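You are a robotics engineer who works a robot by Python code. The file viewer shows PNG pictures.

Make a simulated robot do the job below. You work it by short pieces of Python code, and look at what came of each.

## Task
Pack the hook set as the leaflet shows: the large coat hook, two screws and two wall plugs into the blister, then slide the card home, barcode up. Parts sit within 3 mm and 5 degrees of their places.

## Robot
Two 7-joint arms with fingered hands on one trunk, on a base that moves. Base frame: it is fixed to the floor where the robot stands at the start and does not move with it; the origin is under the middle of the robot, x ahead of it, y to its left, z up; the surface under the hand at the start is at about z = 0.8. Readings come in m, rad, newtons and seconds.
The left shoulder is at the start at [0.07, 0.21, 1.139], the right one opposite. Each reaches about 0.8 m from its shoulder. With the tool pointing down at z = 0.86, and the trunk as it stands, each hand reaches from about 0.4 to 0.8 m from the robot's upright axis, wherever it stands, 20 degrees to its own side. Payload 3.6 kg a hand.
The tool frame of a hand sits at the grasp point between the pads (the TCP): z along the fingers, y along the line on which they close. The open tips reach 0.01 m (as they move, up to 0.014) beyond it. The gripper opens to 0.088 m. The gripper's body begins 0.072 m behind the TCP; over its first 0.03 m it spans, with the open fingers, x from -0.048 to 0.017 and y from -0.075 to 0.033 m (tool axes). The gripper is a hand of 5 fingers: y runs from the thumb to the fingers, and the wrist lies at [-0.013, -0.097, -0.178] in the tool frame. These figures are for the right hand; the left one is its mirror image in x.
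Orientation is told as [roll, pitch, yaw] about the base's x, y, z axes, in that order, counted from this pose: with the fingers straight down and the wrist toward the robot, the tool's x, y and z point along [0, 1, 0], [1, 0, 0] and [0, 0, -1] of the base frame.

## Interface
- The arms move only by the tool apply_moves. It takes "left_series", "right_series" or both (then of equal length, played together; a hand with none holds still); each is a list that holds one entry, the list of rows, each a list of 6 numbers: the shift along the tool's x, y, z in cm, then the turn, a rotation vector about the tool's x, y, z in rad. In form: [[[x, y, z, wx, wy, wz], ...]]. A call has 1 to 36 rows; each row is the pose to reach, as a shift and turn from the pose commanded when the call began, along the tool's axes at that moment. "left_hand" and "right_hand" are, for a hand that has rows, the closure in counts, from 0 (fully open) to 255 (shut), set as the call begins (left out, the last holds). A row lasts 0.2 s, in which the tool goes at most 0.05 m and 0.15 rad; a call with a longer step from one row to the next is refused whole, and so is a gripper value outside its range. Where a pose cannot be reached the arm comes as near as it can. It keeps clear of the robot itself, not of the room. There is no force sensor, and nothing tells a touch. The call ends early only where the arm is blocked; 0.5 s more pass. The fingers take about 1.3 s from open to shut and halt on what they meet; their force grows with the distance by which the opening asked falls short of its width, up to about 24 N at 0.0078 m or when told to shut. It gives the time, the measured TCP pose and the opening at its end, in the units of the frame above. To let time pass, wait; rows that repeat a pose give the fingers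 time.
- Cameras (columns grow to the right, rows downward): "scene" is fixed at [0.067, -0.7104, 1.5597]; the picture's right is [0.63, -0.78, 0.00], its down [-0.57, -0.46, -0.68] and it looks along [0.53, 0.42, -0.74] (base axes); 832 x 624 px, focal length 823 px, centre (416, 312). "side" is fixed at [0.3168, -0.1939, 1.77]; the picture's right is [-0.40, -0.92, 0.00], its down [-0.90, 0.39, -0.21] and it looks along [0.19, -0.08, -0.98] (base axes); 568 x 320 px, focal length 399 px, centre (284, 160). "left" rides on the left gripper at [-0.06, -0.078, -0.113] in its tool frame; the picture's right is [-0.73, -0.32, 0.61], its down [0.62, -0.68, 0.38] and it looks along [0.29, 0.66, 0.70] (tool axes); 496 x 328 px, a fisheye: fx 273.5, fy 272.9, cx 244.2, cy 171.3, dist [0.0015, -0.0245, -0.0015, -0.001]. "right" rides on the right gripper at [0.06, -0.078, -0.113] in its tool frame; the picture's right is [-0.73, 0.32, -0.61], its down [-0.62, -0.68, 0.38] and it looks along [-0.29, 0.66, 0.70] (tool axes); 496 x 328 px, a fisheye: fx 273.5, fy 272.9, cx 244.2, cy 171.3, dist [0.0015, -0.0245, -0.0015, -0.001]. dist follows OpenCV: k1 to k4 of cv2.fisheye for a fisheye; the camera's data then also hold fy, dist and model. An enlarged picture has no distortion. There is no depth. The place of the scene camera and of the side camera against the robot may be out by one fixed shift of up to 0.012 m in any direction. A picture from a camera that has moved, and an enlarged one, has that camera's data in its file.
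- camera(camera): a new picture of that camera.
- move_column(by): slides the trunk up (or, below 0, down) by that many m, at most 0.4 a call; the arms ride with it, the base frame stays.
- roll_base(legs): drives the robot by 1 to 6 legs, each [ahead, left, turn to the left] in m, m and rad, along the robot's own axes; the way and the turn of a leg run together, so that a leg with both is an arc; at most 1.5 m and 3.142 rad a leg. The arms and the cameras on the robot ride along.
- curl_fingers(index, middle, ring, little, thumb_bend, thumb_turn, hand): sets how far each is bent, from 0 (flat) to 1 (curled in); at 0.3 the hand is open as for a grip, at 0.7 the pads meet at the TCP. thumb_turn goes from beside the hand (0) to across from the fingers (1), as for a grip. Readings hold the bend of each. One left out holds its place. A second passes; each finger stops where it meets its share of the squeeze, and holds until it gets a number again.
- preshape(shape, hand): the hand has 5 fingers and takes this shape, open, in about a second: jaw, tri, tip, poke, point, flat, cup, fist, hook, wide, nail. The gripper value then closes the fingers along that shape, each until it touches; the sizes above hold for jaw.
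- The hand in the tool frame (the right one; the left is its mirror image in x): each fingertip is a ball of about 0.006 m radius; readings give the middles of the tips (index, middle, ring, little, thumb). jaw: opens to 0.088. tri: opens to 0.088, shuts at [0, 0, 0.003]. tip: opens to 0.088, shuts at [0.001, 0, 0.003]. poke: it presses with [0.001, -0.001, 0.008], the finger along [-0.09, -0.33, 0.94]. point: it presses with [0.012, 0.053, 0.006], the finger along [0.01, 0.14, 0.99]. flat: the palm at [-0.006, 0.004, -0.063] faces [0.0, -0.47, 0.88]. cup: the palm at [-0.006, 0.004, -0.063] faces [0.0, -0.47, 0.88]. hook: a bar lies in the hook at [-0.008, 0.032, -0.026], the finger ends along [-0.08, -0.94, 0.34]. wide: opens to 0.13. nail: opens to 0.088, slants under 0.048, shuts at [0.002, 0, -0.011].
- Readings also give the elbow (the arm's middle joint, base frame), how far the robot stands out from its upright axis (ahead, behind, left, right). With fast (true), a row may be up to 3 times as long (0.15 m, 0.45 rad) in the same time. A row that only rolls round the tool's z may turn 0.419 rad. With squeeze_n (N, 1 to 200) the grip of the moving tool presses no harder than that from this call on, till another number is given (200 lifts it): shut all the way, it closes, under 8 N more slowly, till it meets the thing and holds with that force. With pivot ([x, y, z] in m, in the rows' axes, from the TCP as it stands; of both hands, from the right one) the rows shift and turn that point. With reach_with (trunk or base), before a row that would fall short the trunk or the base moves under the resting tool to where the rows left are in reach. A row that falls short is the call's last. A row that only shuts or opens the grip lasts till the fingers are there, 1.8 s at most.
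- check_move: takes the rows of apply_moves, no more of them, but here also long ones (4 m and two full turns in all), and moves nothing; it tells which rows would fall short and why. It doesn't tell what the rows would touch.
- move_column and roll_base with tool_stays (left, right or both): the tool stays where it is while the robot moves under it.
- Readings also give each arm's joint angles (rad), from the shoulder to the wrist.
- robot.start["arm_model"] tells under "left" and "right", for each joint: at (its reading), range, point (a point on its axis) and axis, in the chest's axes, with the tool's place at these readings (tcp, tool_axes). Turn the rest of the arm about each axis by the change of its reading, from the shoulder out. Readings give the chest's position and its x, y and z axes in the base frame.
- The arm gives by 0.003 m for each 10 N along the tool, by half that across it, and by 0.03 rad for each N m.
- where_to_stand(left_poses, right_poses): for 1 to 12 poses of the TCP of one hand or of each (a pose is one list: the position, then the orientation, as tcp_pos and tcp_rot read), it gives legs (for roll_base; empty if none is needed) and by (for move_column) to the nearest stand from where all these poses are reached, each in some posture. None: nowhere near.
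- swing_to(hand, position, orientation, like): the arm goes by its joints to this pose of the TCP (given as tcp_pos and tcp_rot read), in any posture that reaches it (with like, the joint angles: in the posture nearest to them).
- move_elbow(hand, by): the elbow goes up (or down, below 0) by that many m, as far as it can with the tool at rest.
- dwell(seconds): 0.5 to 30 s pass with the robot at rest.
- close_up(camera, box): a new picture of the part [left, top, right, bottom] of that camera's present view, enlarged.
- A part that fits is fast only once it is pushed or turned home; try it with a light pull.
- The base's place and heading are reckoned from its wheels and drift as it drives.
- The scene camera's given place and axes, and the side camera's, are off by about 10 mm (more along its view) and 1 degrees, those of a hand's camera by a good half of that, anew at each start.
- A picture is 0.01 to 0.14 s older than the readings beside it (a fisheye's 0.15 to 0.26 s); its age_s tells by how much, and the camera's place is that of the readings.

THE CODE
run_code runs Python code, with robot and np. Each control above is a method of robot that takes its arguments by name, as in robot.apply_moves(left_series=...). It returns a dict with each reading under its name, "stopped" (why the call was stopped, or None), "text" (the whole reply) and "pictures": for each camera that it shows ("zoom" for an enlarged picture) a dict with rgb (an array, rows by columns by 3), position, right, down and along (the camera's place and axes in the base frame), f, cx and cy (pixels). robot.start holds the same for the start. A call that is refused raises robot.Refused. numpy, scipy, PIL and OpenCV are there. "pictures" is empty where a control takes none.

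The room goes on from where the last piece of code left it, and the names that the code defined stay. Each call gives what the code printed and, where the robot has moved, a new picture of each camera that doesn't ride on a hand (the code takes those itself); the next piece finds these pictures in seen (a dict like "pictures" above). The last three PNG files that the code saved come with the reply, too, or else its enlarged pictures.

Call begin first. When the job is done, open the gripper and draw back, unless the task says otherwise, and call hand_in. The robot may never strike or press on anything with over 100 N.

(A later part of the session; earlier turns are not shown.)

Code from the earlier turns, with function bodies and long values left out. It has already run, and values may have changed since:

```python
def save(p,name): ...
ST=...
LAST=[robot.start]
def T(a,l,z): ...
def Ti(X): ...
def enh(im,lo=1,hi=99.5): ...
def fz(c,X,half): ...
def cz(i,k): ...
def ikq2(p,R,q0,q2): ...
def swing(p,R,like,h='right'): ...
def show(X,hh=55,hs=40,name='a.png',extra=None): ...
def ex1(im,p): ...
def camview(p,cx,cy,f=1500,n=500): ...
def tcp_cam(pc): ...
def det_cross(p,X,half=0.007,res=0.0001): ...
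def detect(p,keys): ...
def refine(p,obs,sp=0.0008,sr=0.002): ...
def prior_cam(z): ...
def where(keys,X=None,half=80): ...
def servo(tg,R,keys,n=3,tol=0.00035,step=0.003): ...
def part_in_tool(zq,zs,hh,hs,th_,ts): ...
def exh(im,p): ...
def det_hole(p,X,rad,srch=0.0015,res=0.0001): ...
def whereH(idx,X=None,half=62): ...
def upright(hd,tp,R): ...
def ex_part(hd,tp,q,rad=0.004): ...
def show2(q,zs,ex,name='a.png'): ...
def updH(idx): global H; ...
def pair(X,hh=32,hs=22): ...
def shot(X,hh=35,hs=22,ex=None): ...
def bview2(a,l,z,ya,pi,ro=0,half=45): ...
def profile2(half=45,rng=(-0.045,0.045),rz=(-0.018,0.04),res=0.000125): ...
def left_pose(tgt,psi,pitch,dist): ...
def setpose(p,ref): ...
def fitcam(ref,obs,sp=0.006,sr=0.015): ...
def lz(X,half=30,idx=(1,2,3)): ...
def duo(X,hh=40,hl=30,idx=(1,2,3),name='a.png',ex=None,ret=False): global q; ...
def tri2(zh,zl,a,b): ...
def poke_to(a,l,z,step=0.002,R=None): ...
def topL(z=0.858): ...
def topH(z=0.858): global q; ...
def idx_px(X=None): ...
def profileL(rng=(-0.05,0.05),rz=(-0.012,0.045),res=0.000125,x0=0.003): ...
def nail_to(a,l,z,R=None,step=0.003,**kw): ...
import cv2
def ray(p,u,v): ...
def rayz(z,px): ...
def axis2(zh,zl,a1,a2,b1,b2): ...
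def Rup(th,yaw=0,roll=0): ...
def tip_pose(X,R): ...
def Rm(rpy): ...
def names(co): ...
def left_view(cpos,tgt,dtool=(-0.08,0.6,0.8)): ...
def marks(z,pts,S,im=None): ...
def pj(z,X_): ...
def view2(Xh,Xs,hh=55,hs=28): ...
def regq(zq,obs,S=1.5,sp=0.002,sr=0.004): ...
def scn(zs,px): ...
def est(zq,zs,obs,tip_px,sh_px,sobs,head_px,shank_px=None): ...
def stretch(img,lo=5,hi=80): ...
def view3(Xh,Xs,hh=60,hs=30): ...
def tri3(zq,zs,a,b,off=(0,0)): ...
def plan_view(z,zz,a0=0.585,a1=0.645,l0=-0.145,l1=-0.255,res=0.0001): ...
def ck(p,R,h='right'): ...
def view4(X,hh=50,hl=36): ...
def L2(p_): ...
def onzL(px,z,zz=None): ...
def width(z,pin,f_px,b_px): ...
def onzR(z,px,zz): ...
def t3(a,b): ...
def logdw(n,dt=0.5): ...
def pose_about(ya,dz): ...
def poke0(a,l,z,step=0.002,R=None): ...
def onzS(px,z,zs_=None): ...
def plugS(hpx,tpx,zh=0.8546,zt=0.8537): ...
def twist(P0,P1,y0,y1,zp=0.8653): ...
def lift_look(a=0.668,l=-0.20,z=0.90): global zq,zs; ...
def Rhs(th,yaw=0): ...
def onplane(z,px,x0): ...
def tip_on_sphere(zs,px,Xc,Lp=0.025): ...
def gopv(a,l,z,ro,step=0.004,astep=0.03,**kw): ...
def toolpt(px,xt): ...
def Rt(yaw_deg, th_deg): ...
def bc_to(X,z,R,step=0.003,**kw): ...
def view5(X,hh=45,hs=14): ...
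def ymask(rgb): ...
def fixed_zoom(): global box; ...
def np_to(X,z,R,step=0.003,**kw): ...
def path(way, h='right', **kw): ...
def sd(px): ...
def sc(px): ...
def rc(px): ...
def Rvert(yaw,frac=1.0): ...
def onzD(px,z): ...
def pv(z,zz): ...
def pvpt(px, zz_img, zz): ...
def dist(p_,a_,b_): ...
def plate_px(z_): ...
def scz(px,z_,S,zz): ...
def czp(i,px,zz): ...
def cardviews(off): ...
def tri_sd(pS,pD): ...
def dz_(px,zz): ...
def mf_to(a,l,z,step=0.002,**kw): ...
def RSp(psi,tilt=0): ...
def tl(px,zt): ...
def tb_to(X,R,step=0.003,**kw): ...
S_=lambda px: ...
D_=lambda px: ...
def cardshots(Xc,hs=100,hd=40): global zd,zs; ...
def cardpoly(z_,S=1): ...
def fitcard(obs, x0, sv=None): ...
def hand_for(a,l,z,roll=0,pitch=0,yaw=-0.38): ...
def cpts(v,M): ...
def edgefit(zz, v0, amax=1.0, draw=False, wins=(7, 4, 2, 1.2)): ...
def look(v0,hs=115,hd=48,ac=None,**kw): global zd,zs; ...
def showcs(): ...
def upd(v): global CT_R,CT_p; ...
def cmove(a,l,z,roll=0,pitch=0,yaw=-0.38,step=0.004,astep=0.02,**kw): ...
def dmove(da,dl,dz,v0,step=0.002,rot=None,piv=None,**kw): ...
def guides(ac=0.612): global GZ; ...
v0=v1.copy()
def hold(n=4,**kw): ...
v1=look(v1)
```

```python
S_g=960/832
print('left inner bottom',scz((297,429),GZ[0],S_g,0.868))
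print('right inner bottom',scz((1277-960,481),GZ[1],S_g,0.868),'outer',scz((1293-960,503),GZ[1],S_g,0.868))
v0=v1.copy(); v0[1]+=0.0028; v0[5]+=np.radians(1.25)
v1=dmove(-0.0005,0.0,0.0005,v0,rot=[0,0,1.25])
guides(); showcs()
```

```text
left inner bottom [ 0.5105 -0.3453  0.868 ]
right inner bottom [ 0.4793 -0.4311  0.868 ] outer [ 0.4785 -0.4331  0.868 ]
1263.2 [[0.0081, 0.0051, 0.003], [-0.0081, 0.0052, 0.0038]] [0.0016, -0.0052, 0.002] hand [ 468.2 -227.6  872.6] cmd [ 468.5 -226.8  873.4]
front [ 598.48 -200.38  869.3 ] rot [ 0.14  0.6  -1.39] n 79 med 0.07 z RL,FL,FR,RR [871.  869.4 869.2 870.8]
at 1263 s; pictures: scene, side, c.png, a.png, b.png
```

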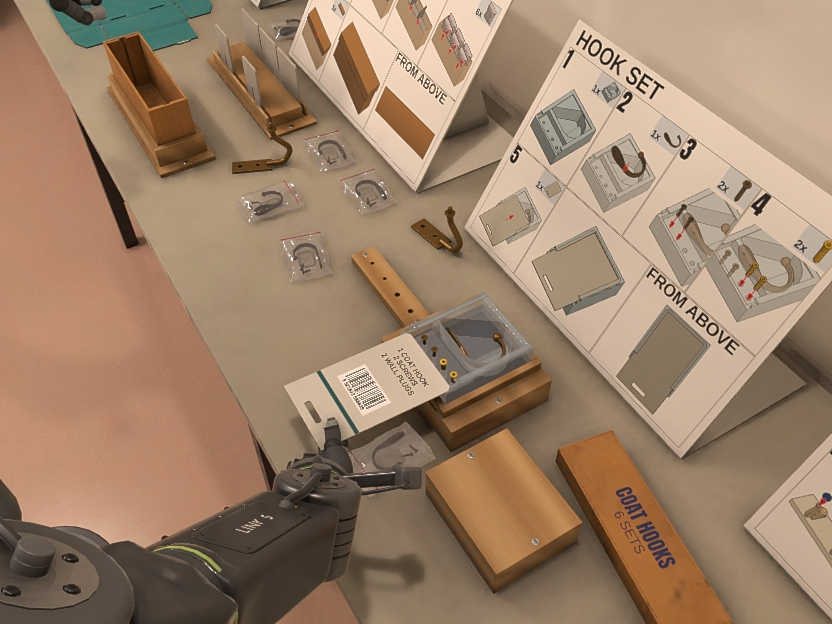

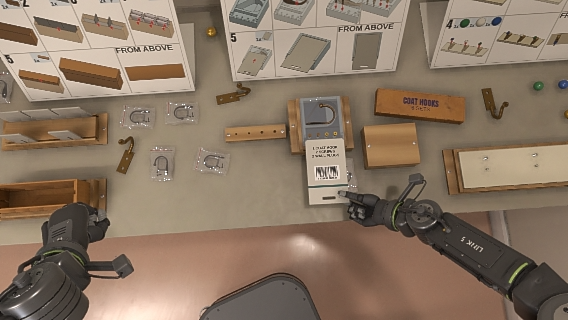

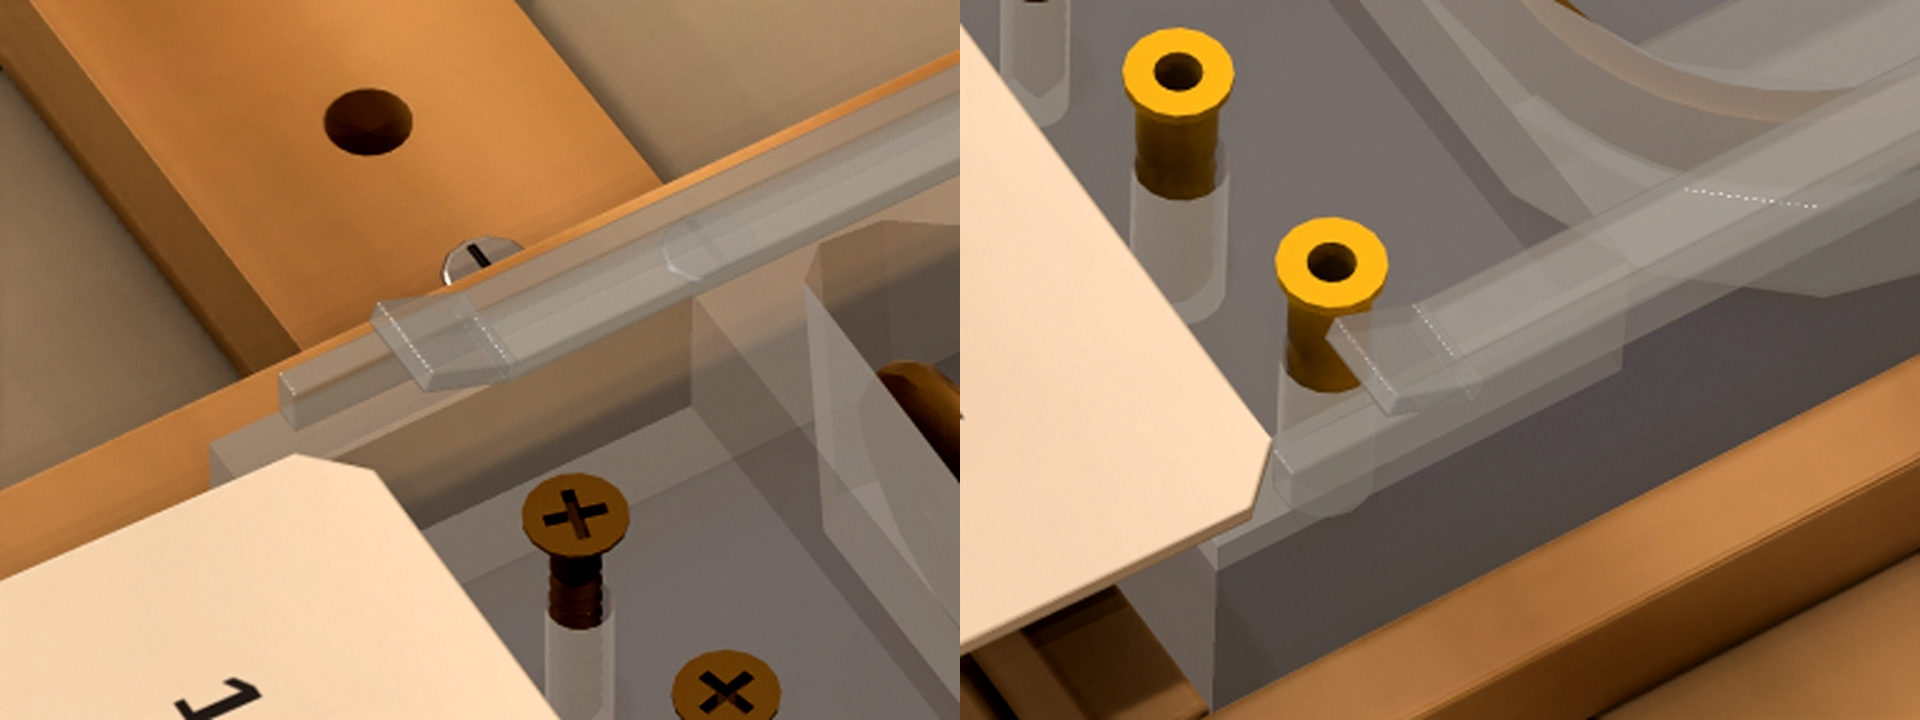

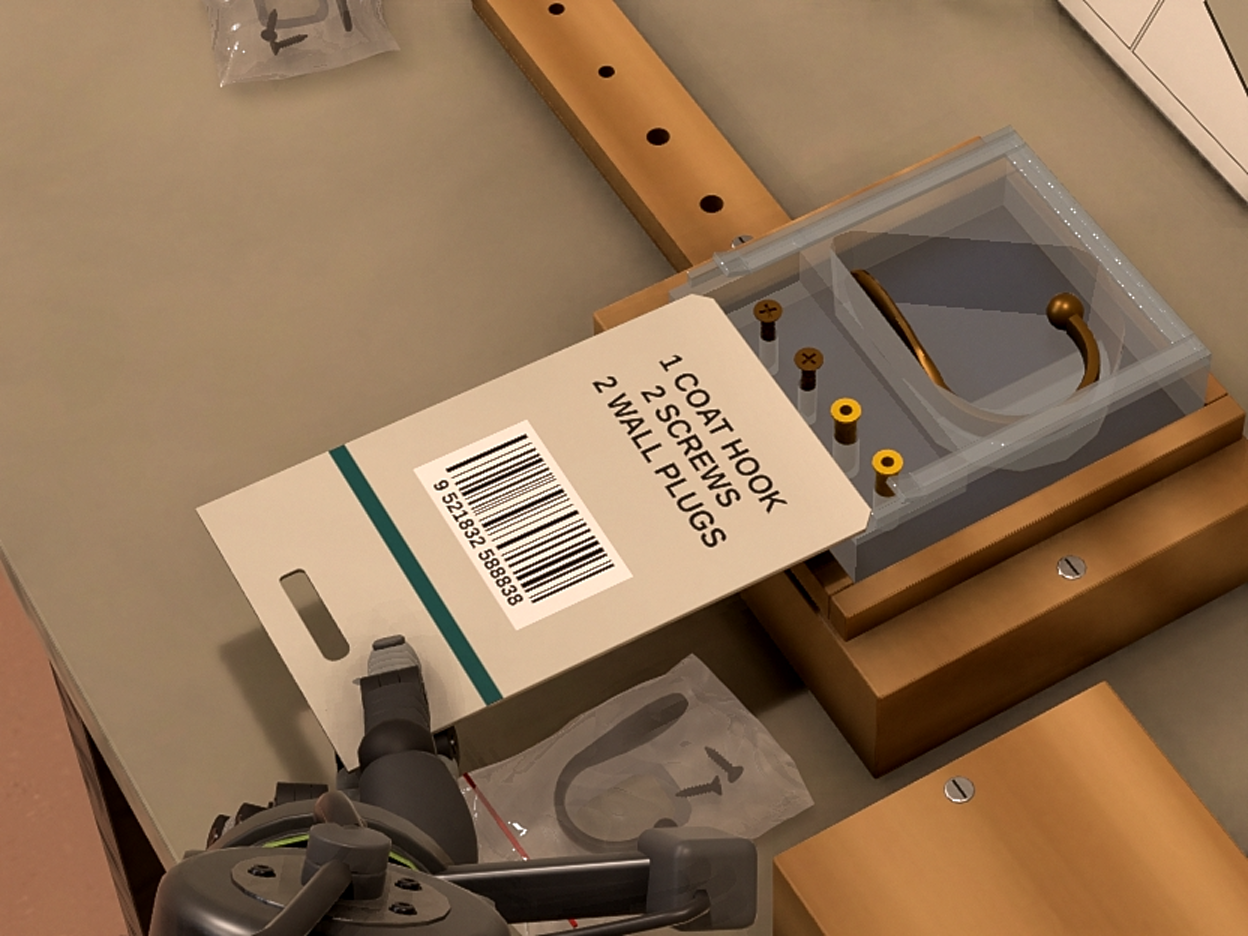

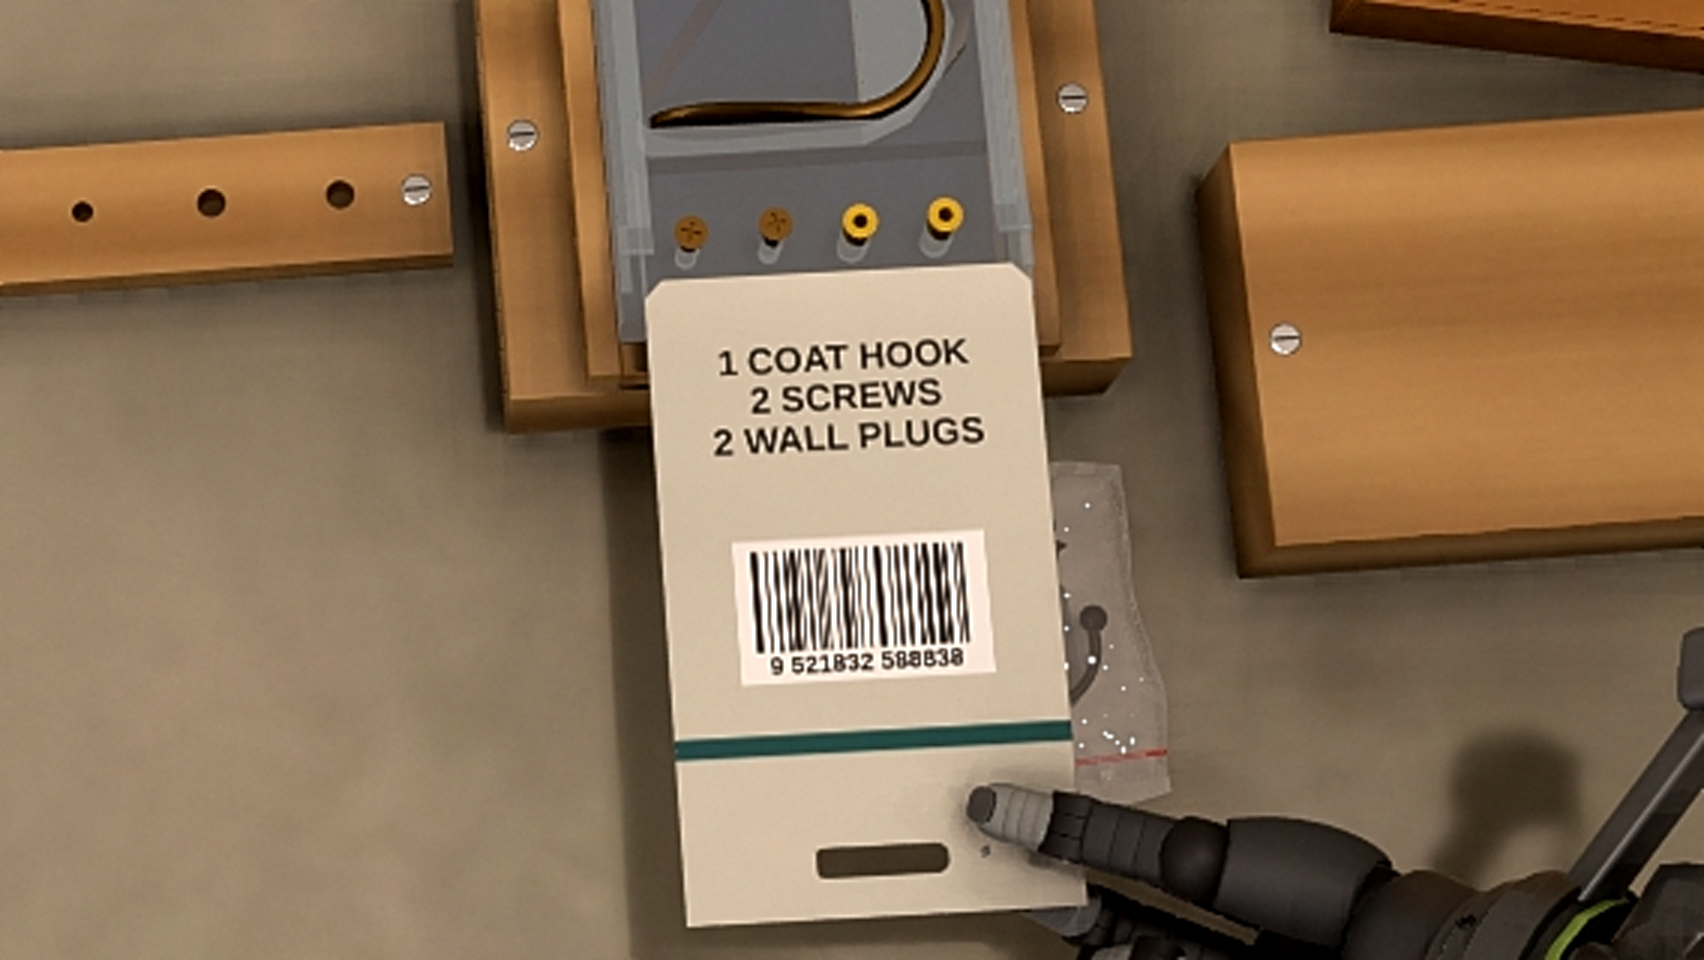

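```python
gl=Ti(scz((297,429),GZ[0],S_g,0.868)); gr_=Ti(scz((1277-960,481),GZ[1],S_g,0.868)); print(gl*1e3,gr_*1e3,(gl+gr_)/2*1e3)
LC=(gl[1]+gr_[1])/2
for it in range(4):
    e_=LC-v1[1]
    if abs(e_)<0.0004: break
    dy=np.degrees(e_/0.13)*0.8
    v1=dmove(0,0.0002*np.sign(e_),0,v1,rot=[0,0,dy])
guides(); showcs()
```

```text
[ 597.2503 -152.3373  868.    ] [ 596.8239 -243.6451  868.    ] [ 597.0371 -197.9912  868.    ]
1263.9 [[0.0081, 0.0051, 0.003], [-0.0081, 0.0052, 0.0038]] [0.0016, -0.0052, 0.002] hand [ 468.4 -227.7  872.9] cmd [ 468.5 -226.6  873.4]
front [ 598.21 -198.38  869.22] rot [ 0.14  0.86 -0.45] n 79 med 0.07 z RL,FL,FR,RR [871.6 869.3 869.1 871.4]
at 1264 s; pictures: scene, side, c.png, a.png, b.png
```

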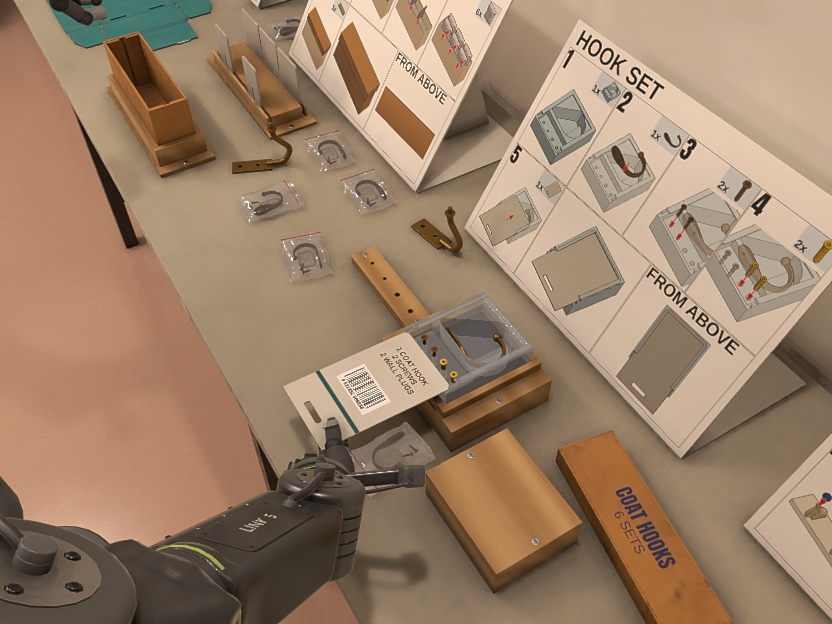

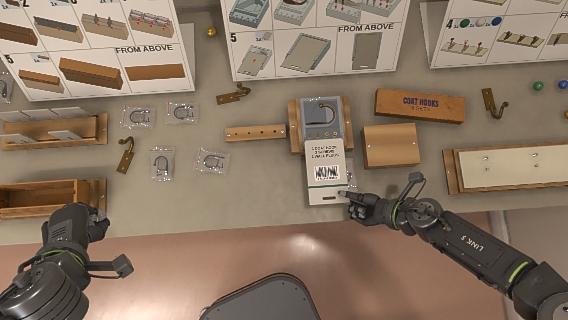

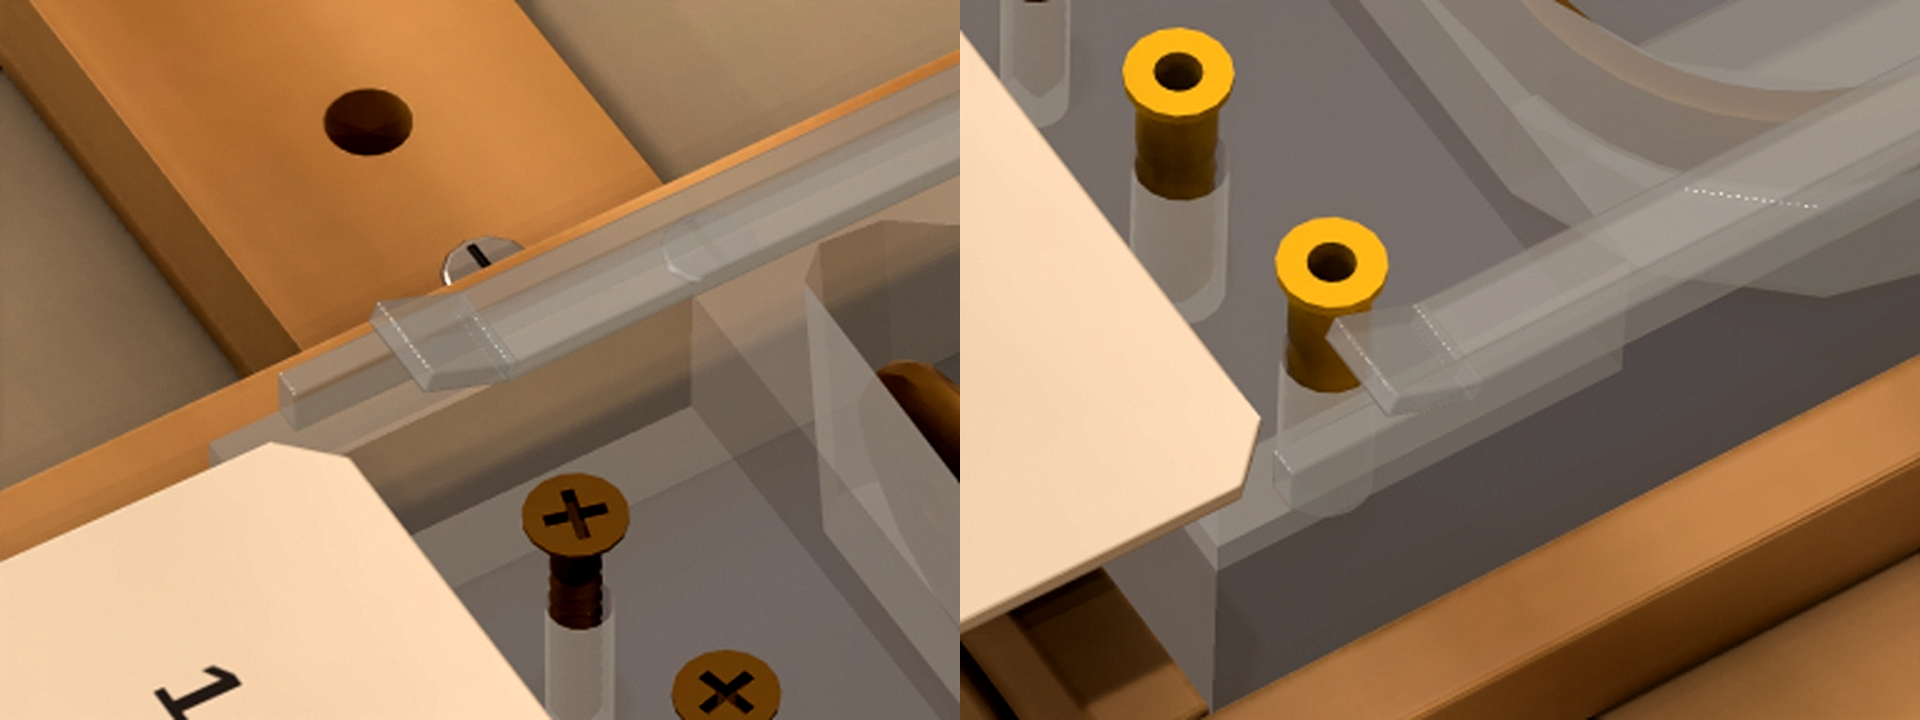

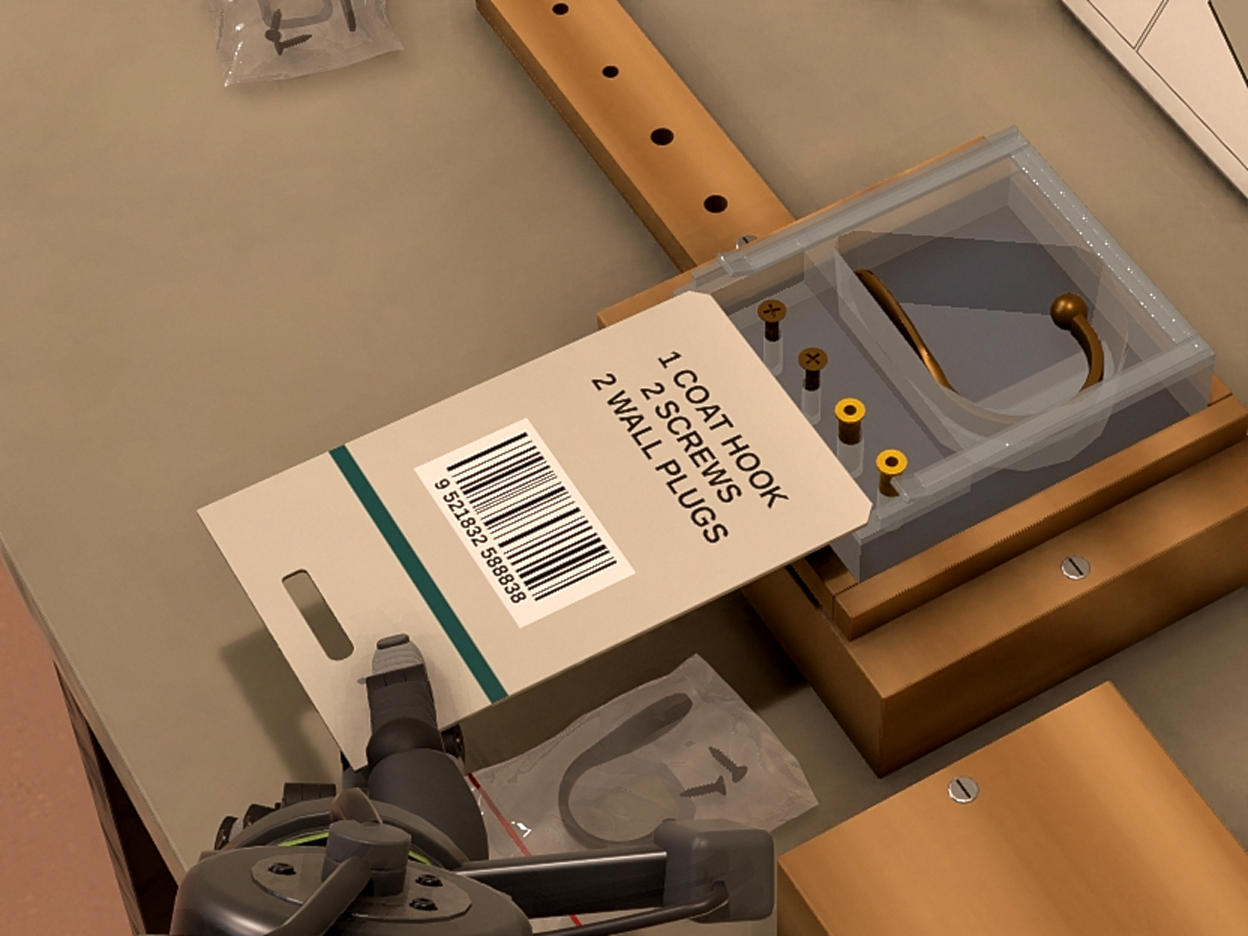

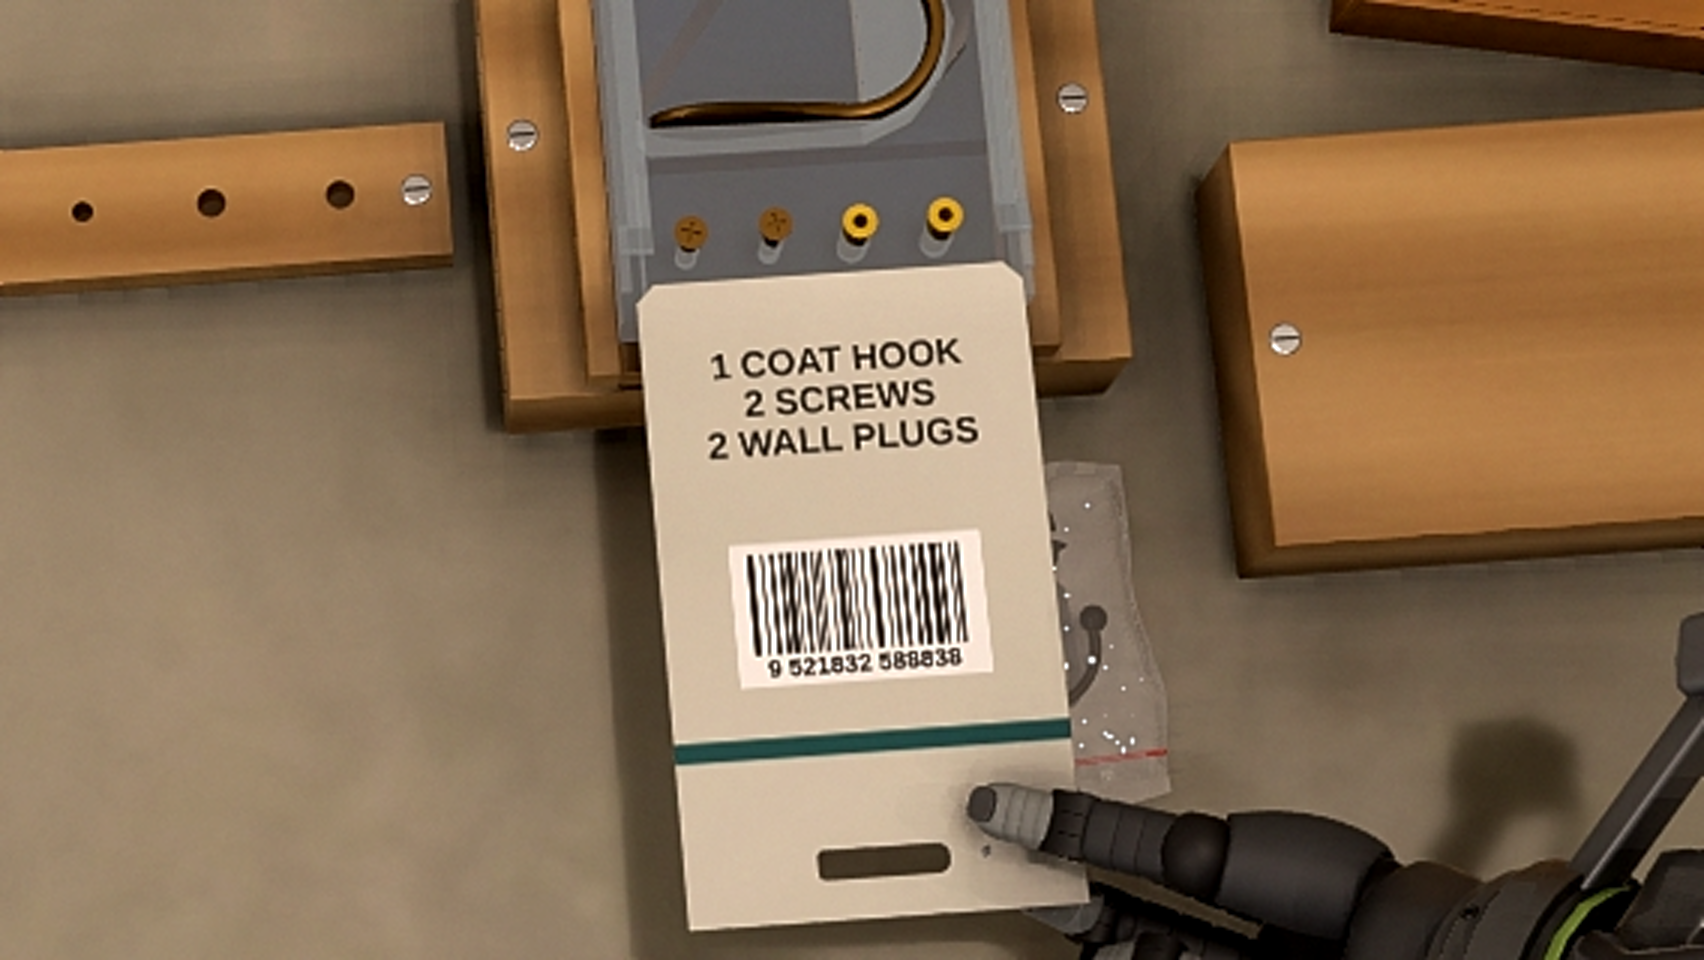

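```python
for it in range(4):
    e_=LC-v1[1]; a_prev=v1[0]
    dy=np.degrees(e_/0.13)*0.7 if abs(e_)>0.00045 and v1[0]<0.602 else 0
    da=0.002 if (abs(e_)<0.0008 or v1[0]>0.602) else 0
    v0=v1.copy(); v0[0]+=da
    v1=dmove(da,0,0,v0,rot=[0,0,dy])
    if da>0 and it>0 and v1[0]-a_prev<0.0007: print('stall'); break
    if abs(v1[3])>0.015: print('roll'); break
guides(); showcs()
```

```text
1264.7 [[0.0081, 0.0051, 0.003], [-0.0081, 0.0052, 0.0038]] [0.0, -0.0058, 0.0027] hand [ 470.2 -227.8  872.7] cmd [ 470.5 -226.6  873.4]
front [ 599.06 -195.23  869.22] rot [0.12 0.54 0.72] n 79 med 0.08 z RL,FL,FR,RR [870.7 869.3 869.1 870.5]
1265.2 [[0.0081, 0.0051, 0.003], [-0.0081, 0.0052, 0.0038]] [0.0, -0.0058, 0.0027] hand [ 470.6 -227.8  872.9] cmd [ 470.5 -226.6  873.4]
front [ 599.37 -195.24  869.24] rot [0.11 0.65 0.73] n 79 med 0.08 z RL,FL,FR,RR [871.  869.3 869.2 870.9]
1265.6 [[0.0081, 0.0051, 0.003], [-0.0081, 0.0052, 0.0038]] [0.0, -0.0058, 0.0027] hand [ 470.3 -227.2  873. ] cmd [ 470.5 -226.6  873.4]
front [ 599.52 -195.51  869.25] rot [0.11 0.66 0.42] n 79 med 0.07 z RL,FL,FR,RR [871.1 869.3 869.2 870.9]
1266.2 [[0.0081, 0.0051, 0.003], [-0.0078, 0.0052, 0.0031]] [0.0, -0.0058, 0.0027] hand [ 469.7 -226.7  874.8] cmd [ 470.5 -226.6  873.4]
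front [ 599.68 -197.3   869.21] rot [ 0.13  0.76 -0.1 ] n 79 med 0.07 z RL,FL,FR,RR [871.3 869.3 869.1 871.1]
at 1266 s; pictures: scene, side, c.png, a.png, b.png
```

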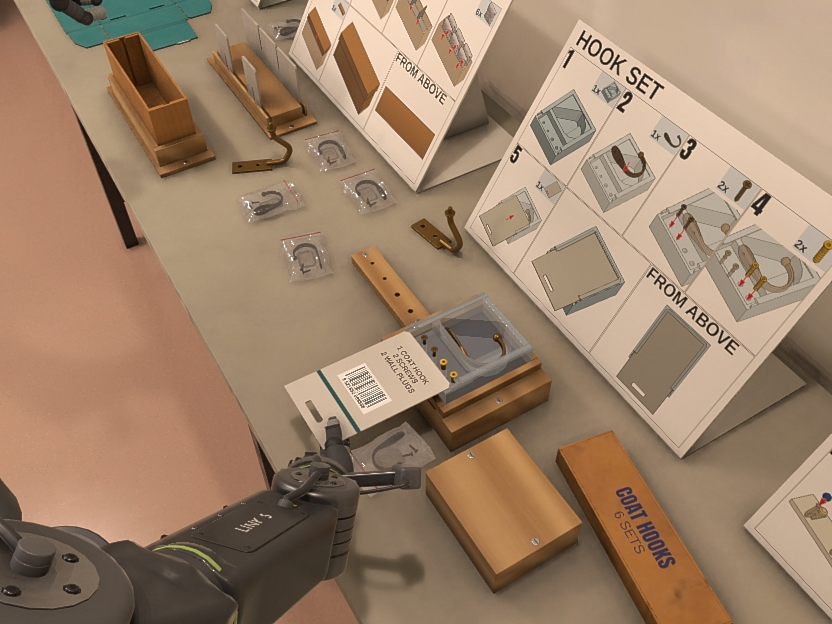

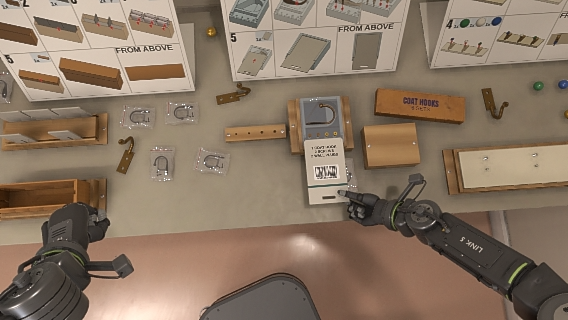

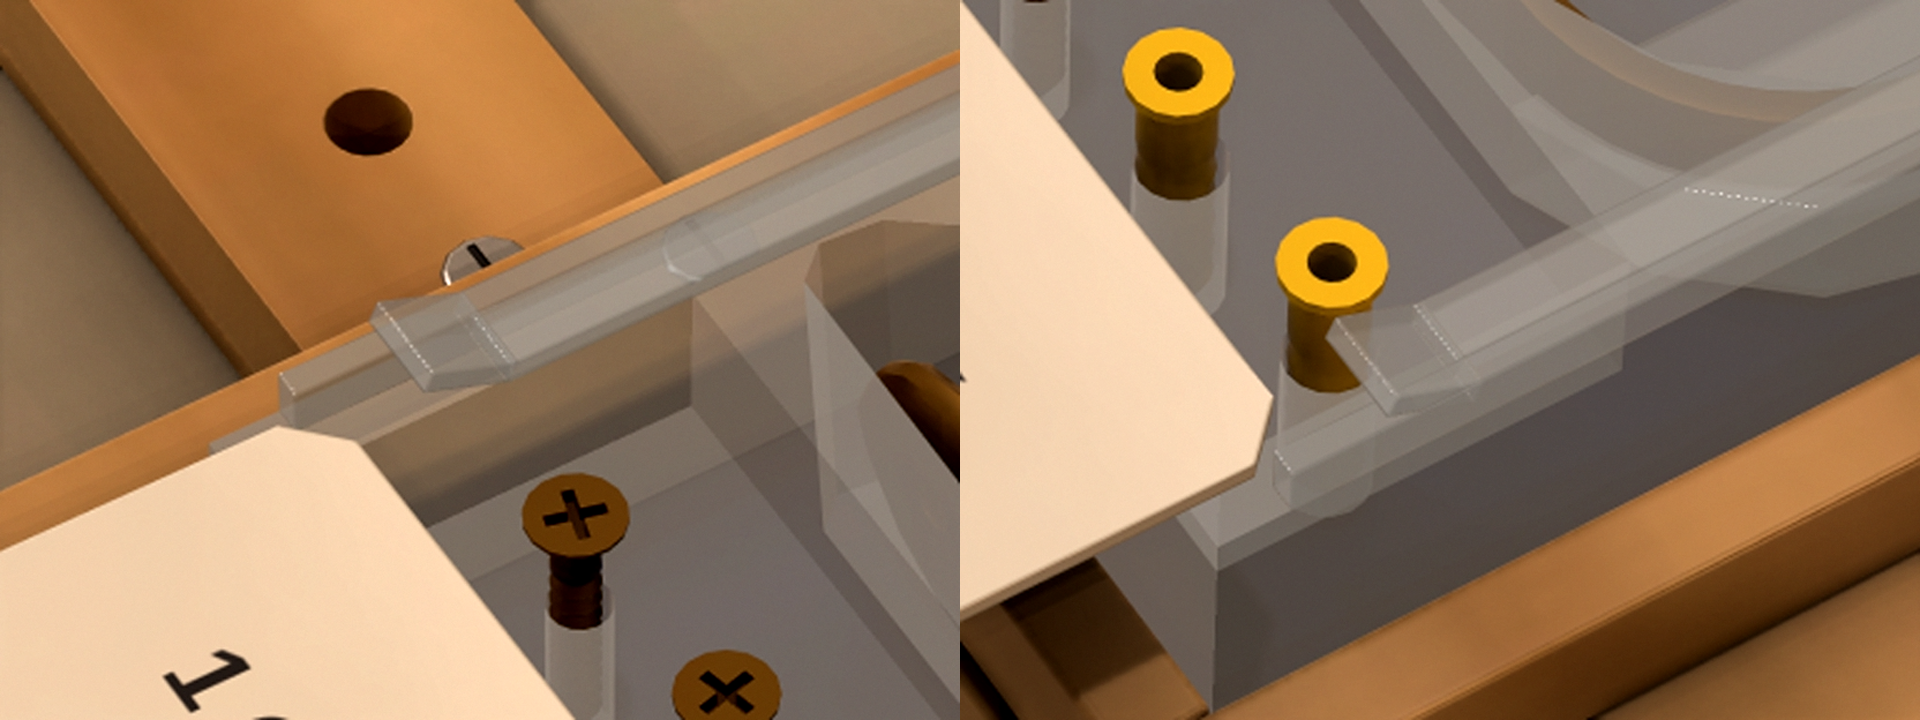

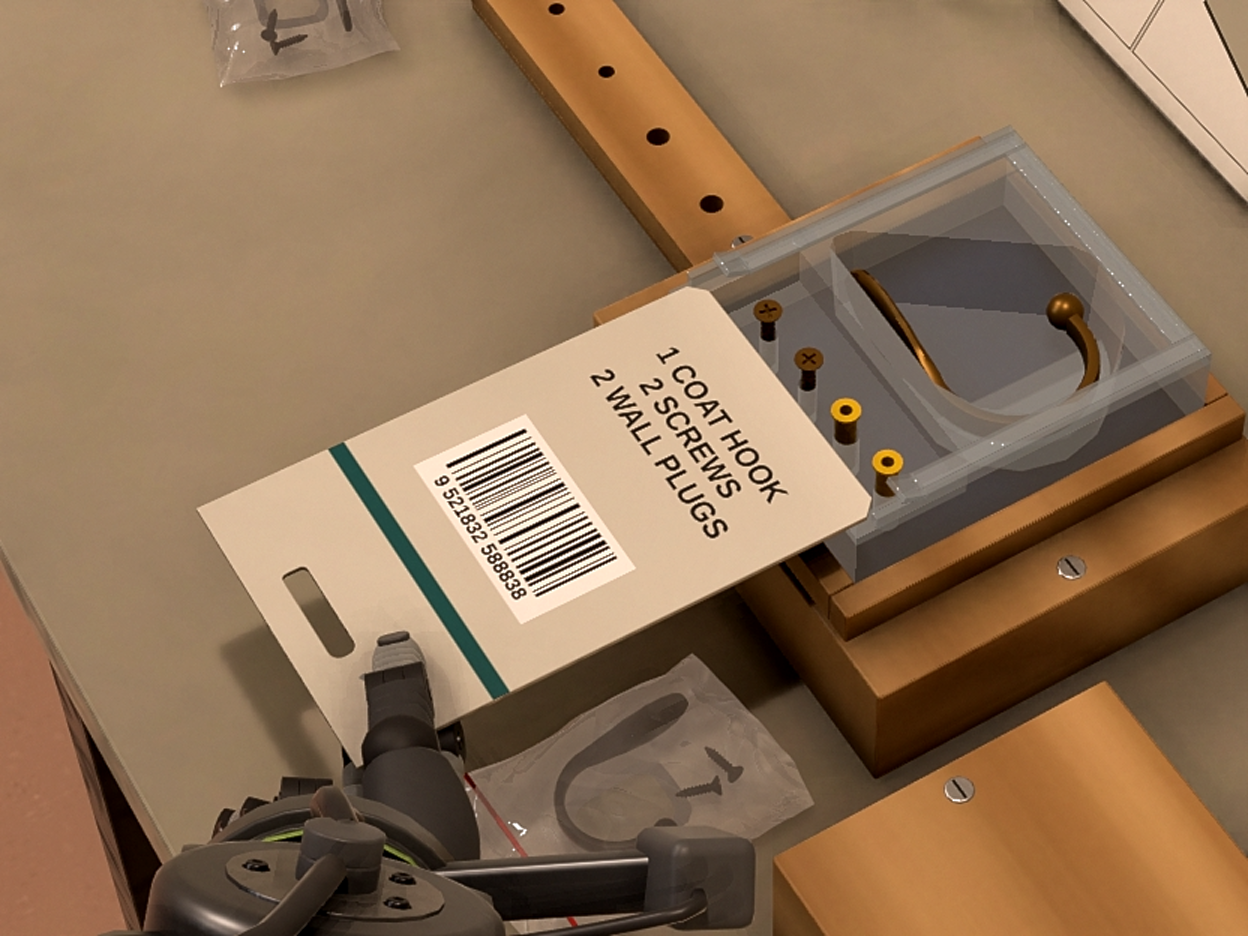

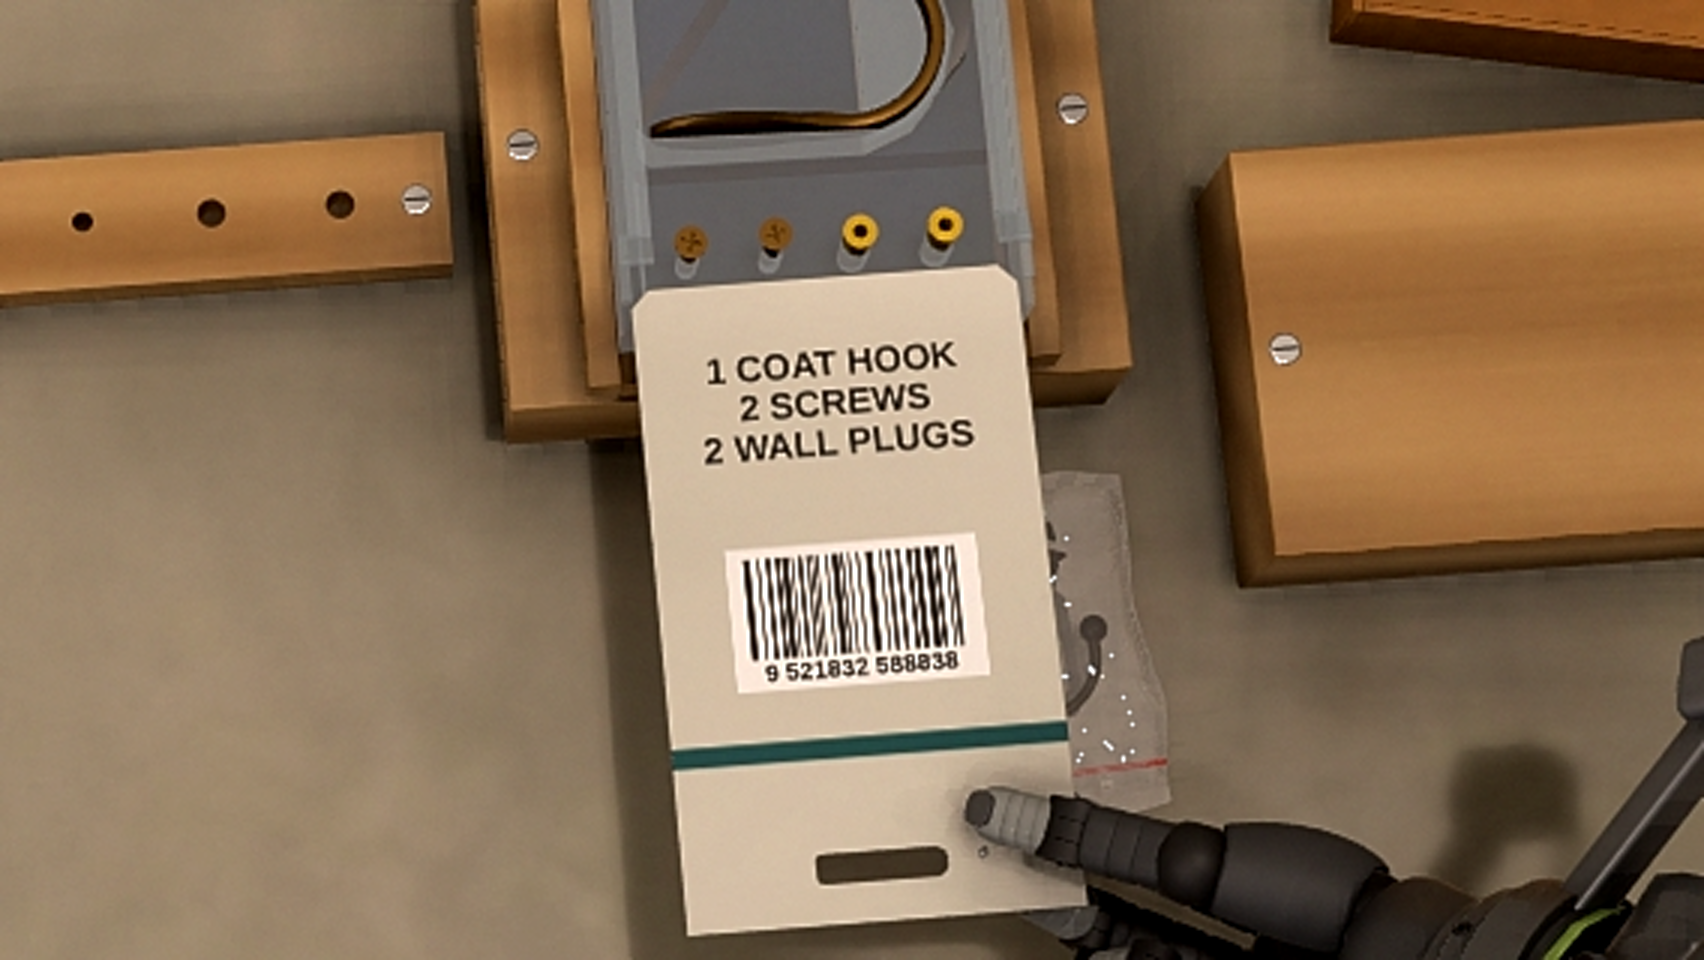

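```python
for it in range(6):
    e_=LC-v1[1]; a_prev=v1[0]
    inside=v1[0]>0.6025
    dy=np.degrees(e_/0.13)*0.9 if abs(e_)>0.0003 and not inside else 0
    da=0.0015 if (abs(e_)<0.0008 or inside) else 0
    v0=v1.copy(); v0[0]+=da
    v1=dmove(da,0,0,v0,rot=[0,0,dy])
    if abs(v1[3])>0.015: print('roll'); break
    if v1[0]>0.6045: break
    if Ti(ST['right']['p'])[0]-v1[0]>-0.1265: print('lag'); break
guides(); showcs()
```

```text
1266.7 [[0.0081, 0.0051, 0.003], [-0.0078, 0.0052, 0.0031]] [0.0, -0.0058, 0.0027] hand [ 472.4 -226.1  874.6] cmd [ 472.  -226.6  873.4]
front [ 601.19 -198.7   869.2 ] rot [ 0.13  0.86 -0.69] n 80 med 0.08 z RL,FL,FR,RR [871.5 869.3 869.1 871.3]
1267.3 [[0.0081, 0.0051, 0.003], [-0.0078, 0.0052, 0.0031]] [0.0, -0.0058, 0.0027] hand [ 473.1 -227.2  874.1] cmd [ 473.5 -226.6  873.4]
front [ 602.55 -198.7   869.3 ] rot [ 0.12  0.86 -0.64] n 79 med 0.08 z RL,FL,FR,RR [871.7 869.4 869.2 871.5]
1267.9 [[0.0081, 0.0051, 0.003], [-0.0078, 0.0052, 0.0031]] [0.0, -0.0058, 0.0027] hand [ 474.9 -226.8  873. ] cmd [ 475.  -226.6  873.4]
front [ 604.   -198.74  869.32] rot [ 0.12  0.5  -0.96] n 79 med 0.08 z RL,FL,FR,RR [870.7 869.4 869.2 870.5]
1268.6 [[0.0081, 0.0051, 0.003], [-0.0078, 0.0052, 0.0031]] [0.0, -0.0058, 0.0027] hand [ 476.  -228.5  873.5] cmd [ 476.5 -226.6  873.4]
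front [ 605.31 -198.76  869.3 ] rot [ 0.12  0.67 -0.71] n 79 med 0.08 z RL,FL,FR,RR [871.1 869.4 869.2 871. ]
at 1269 s; pictures: scene, side, c.png, a.png, b.png
```

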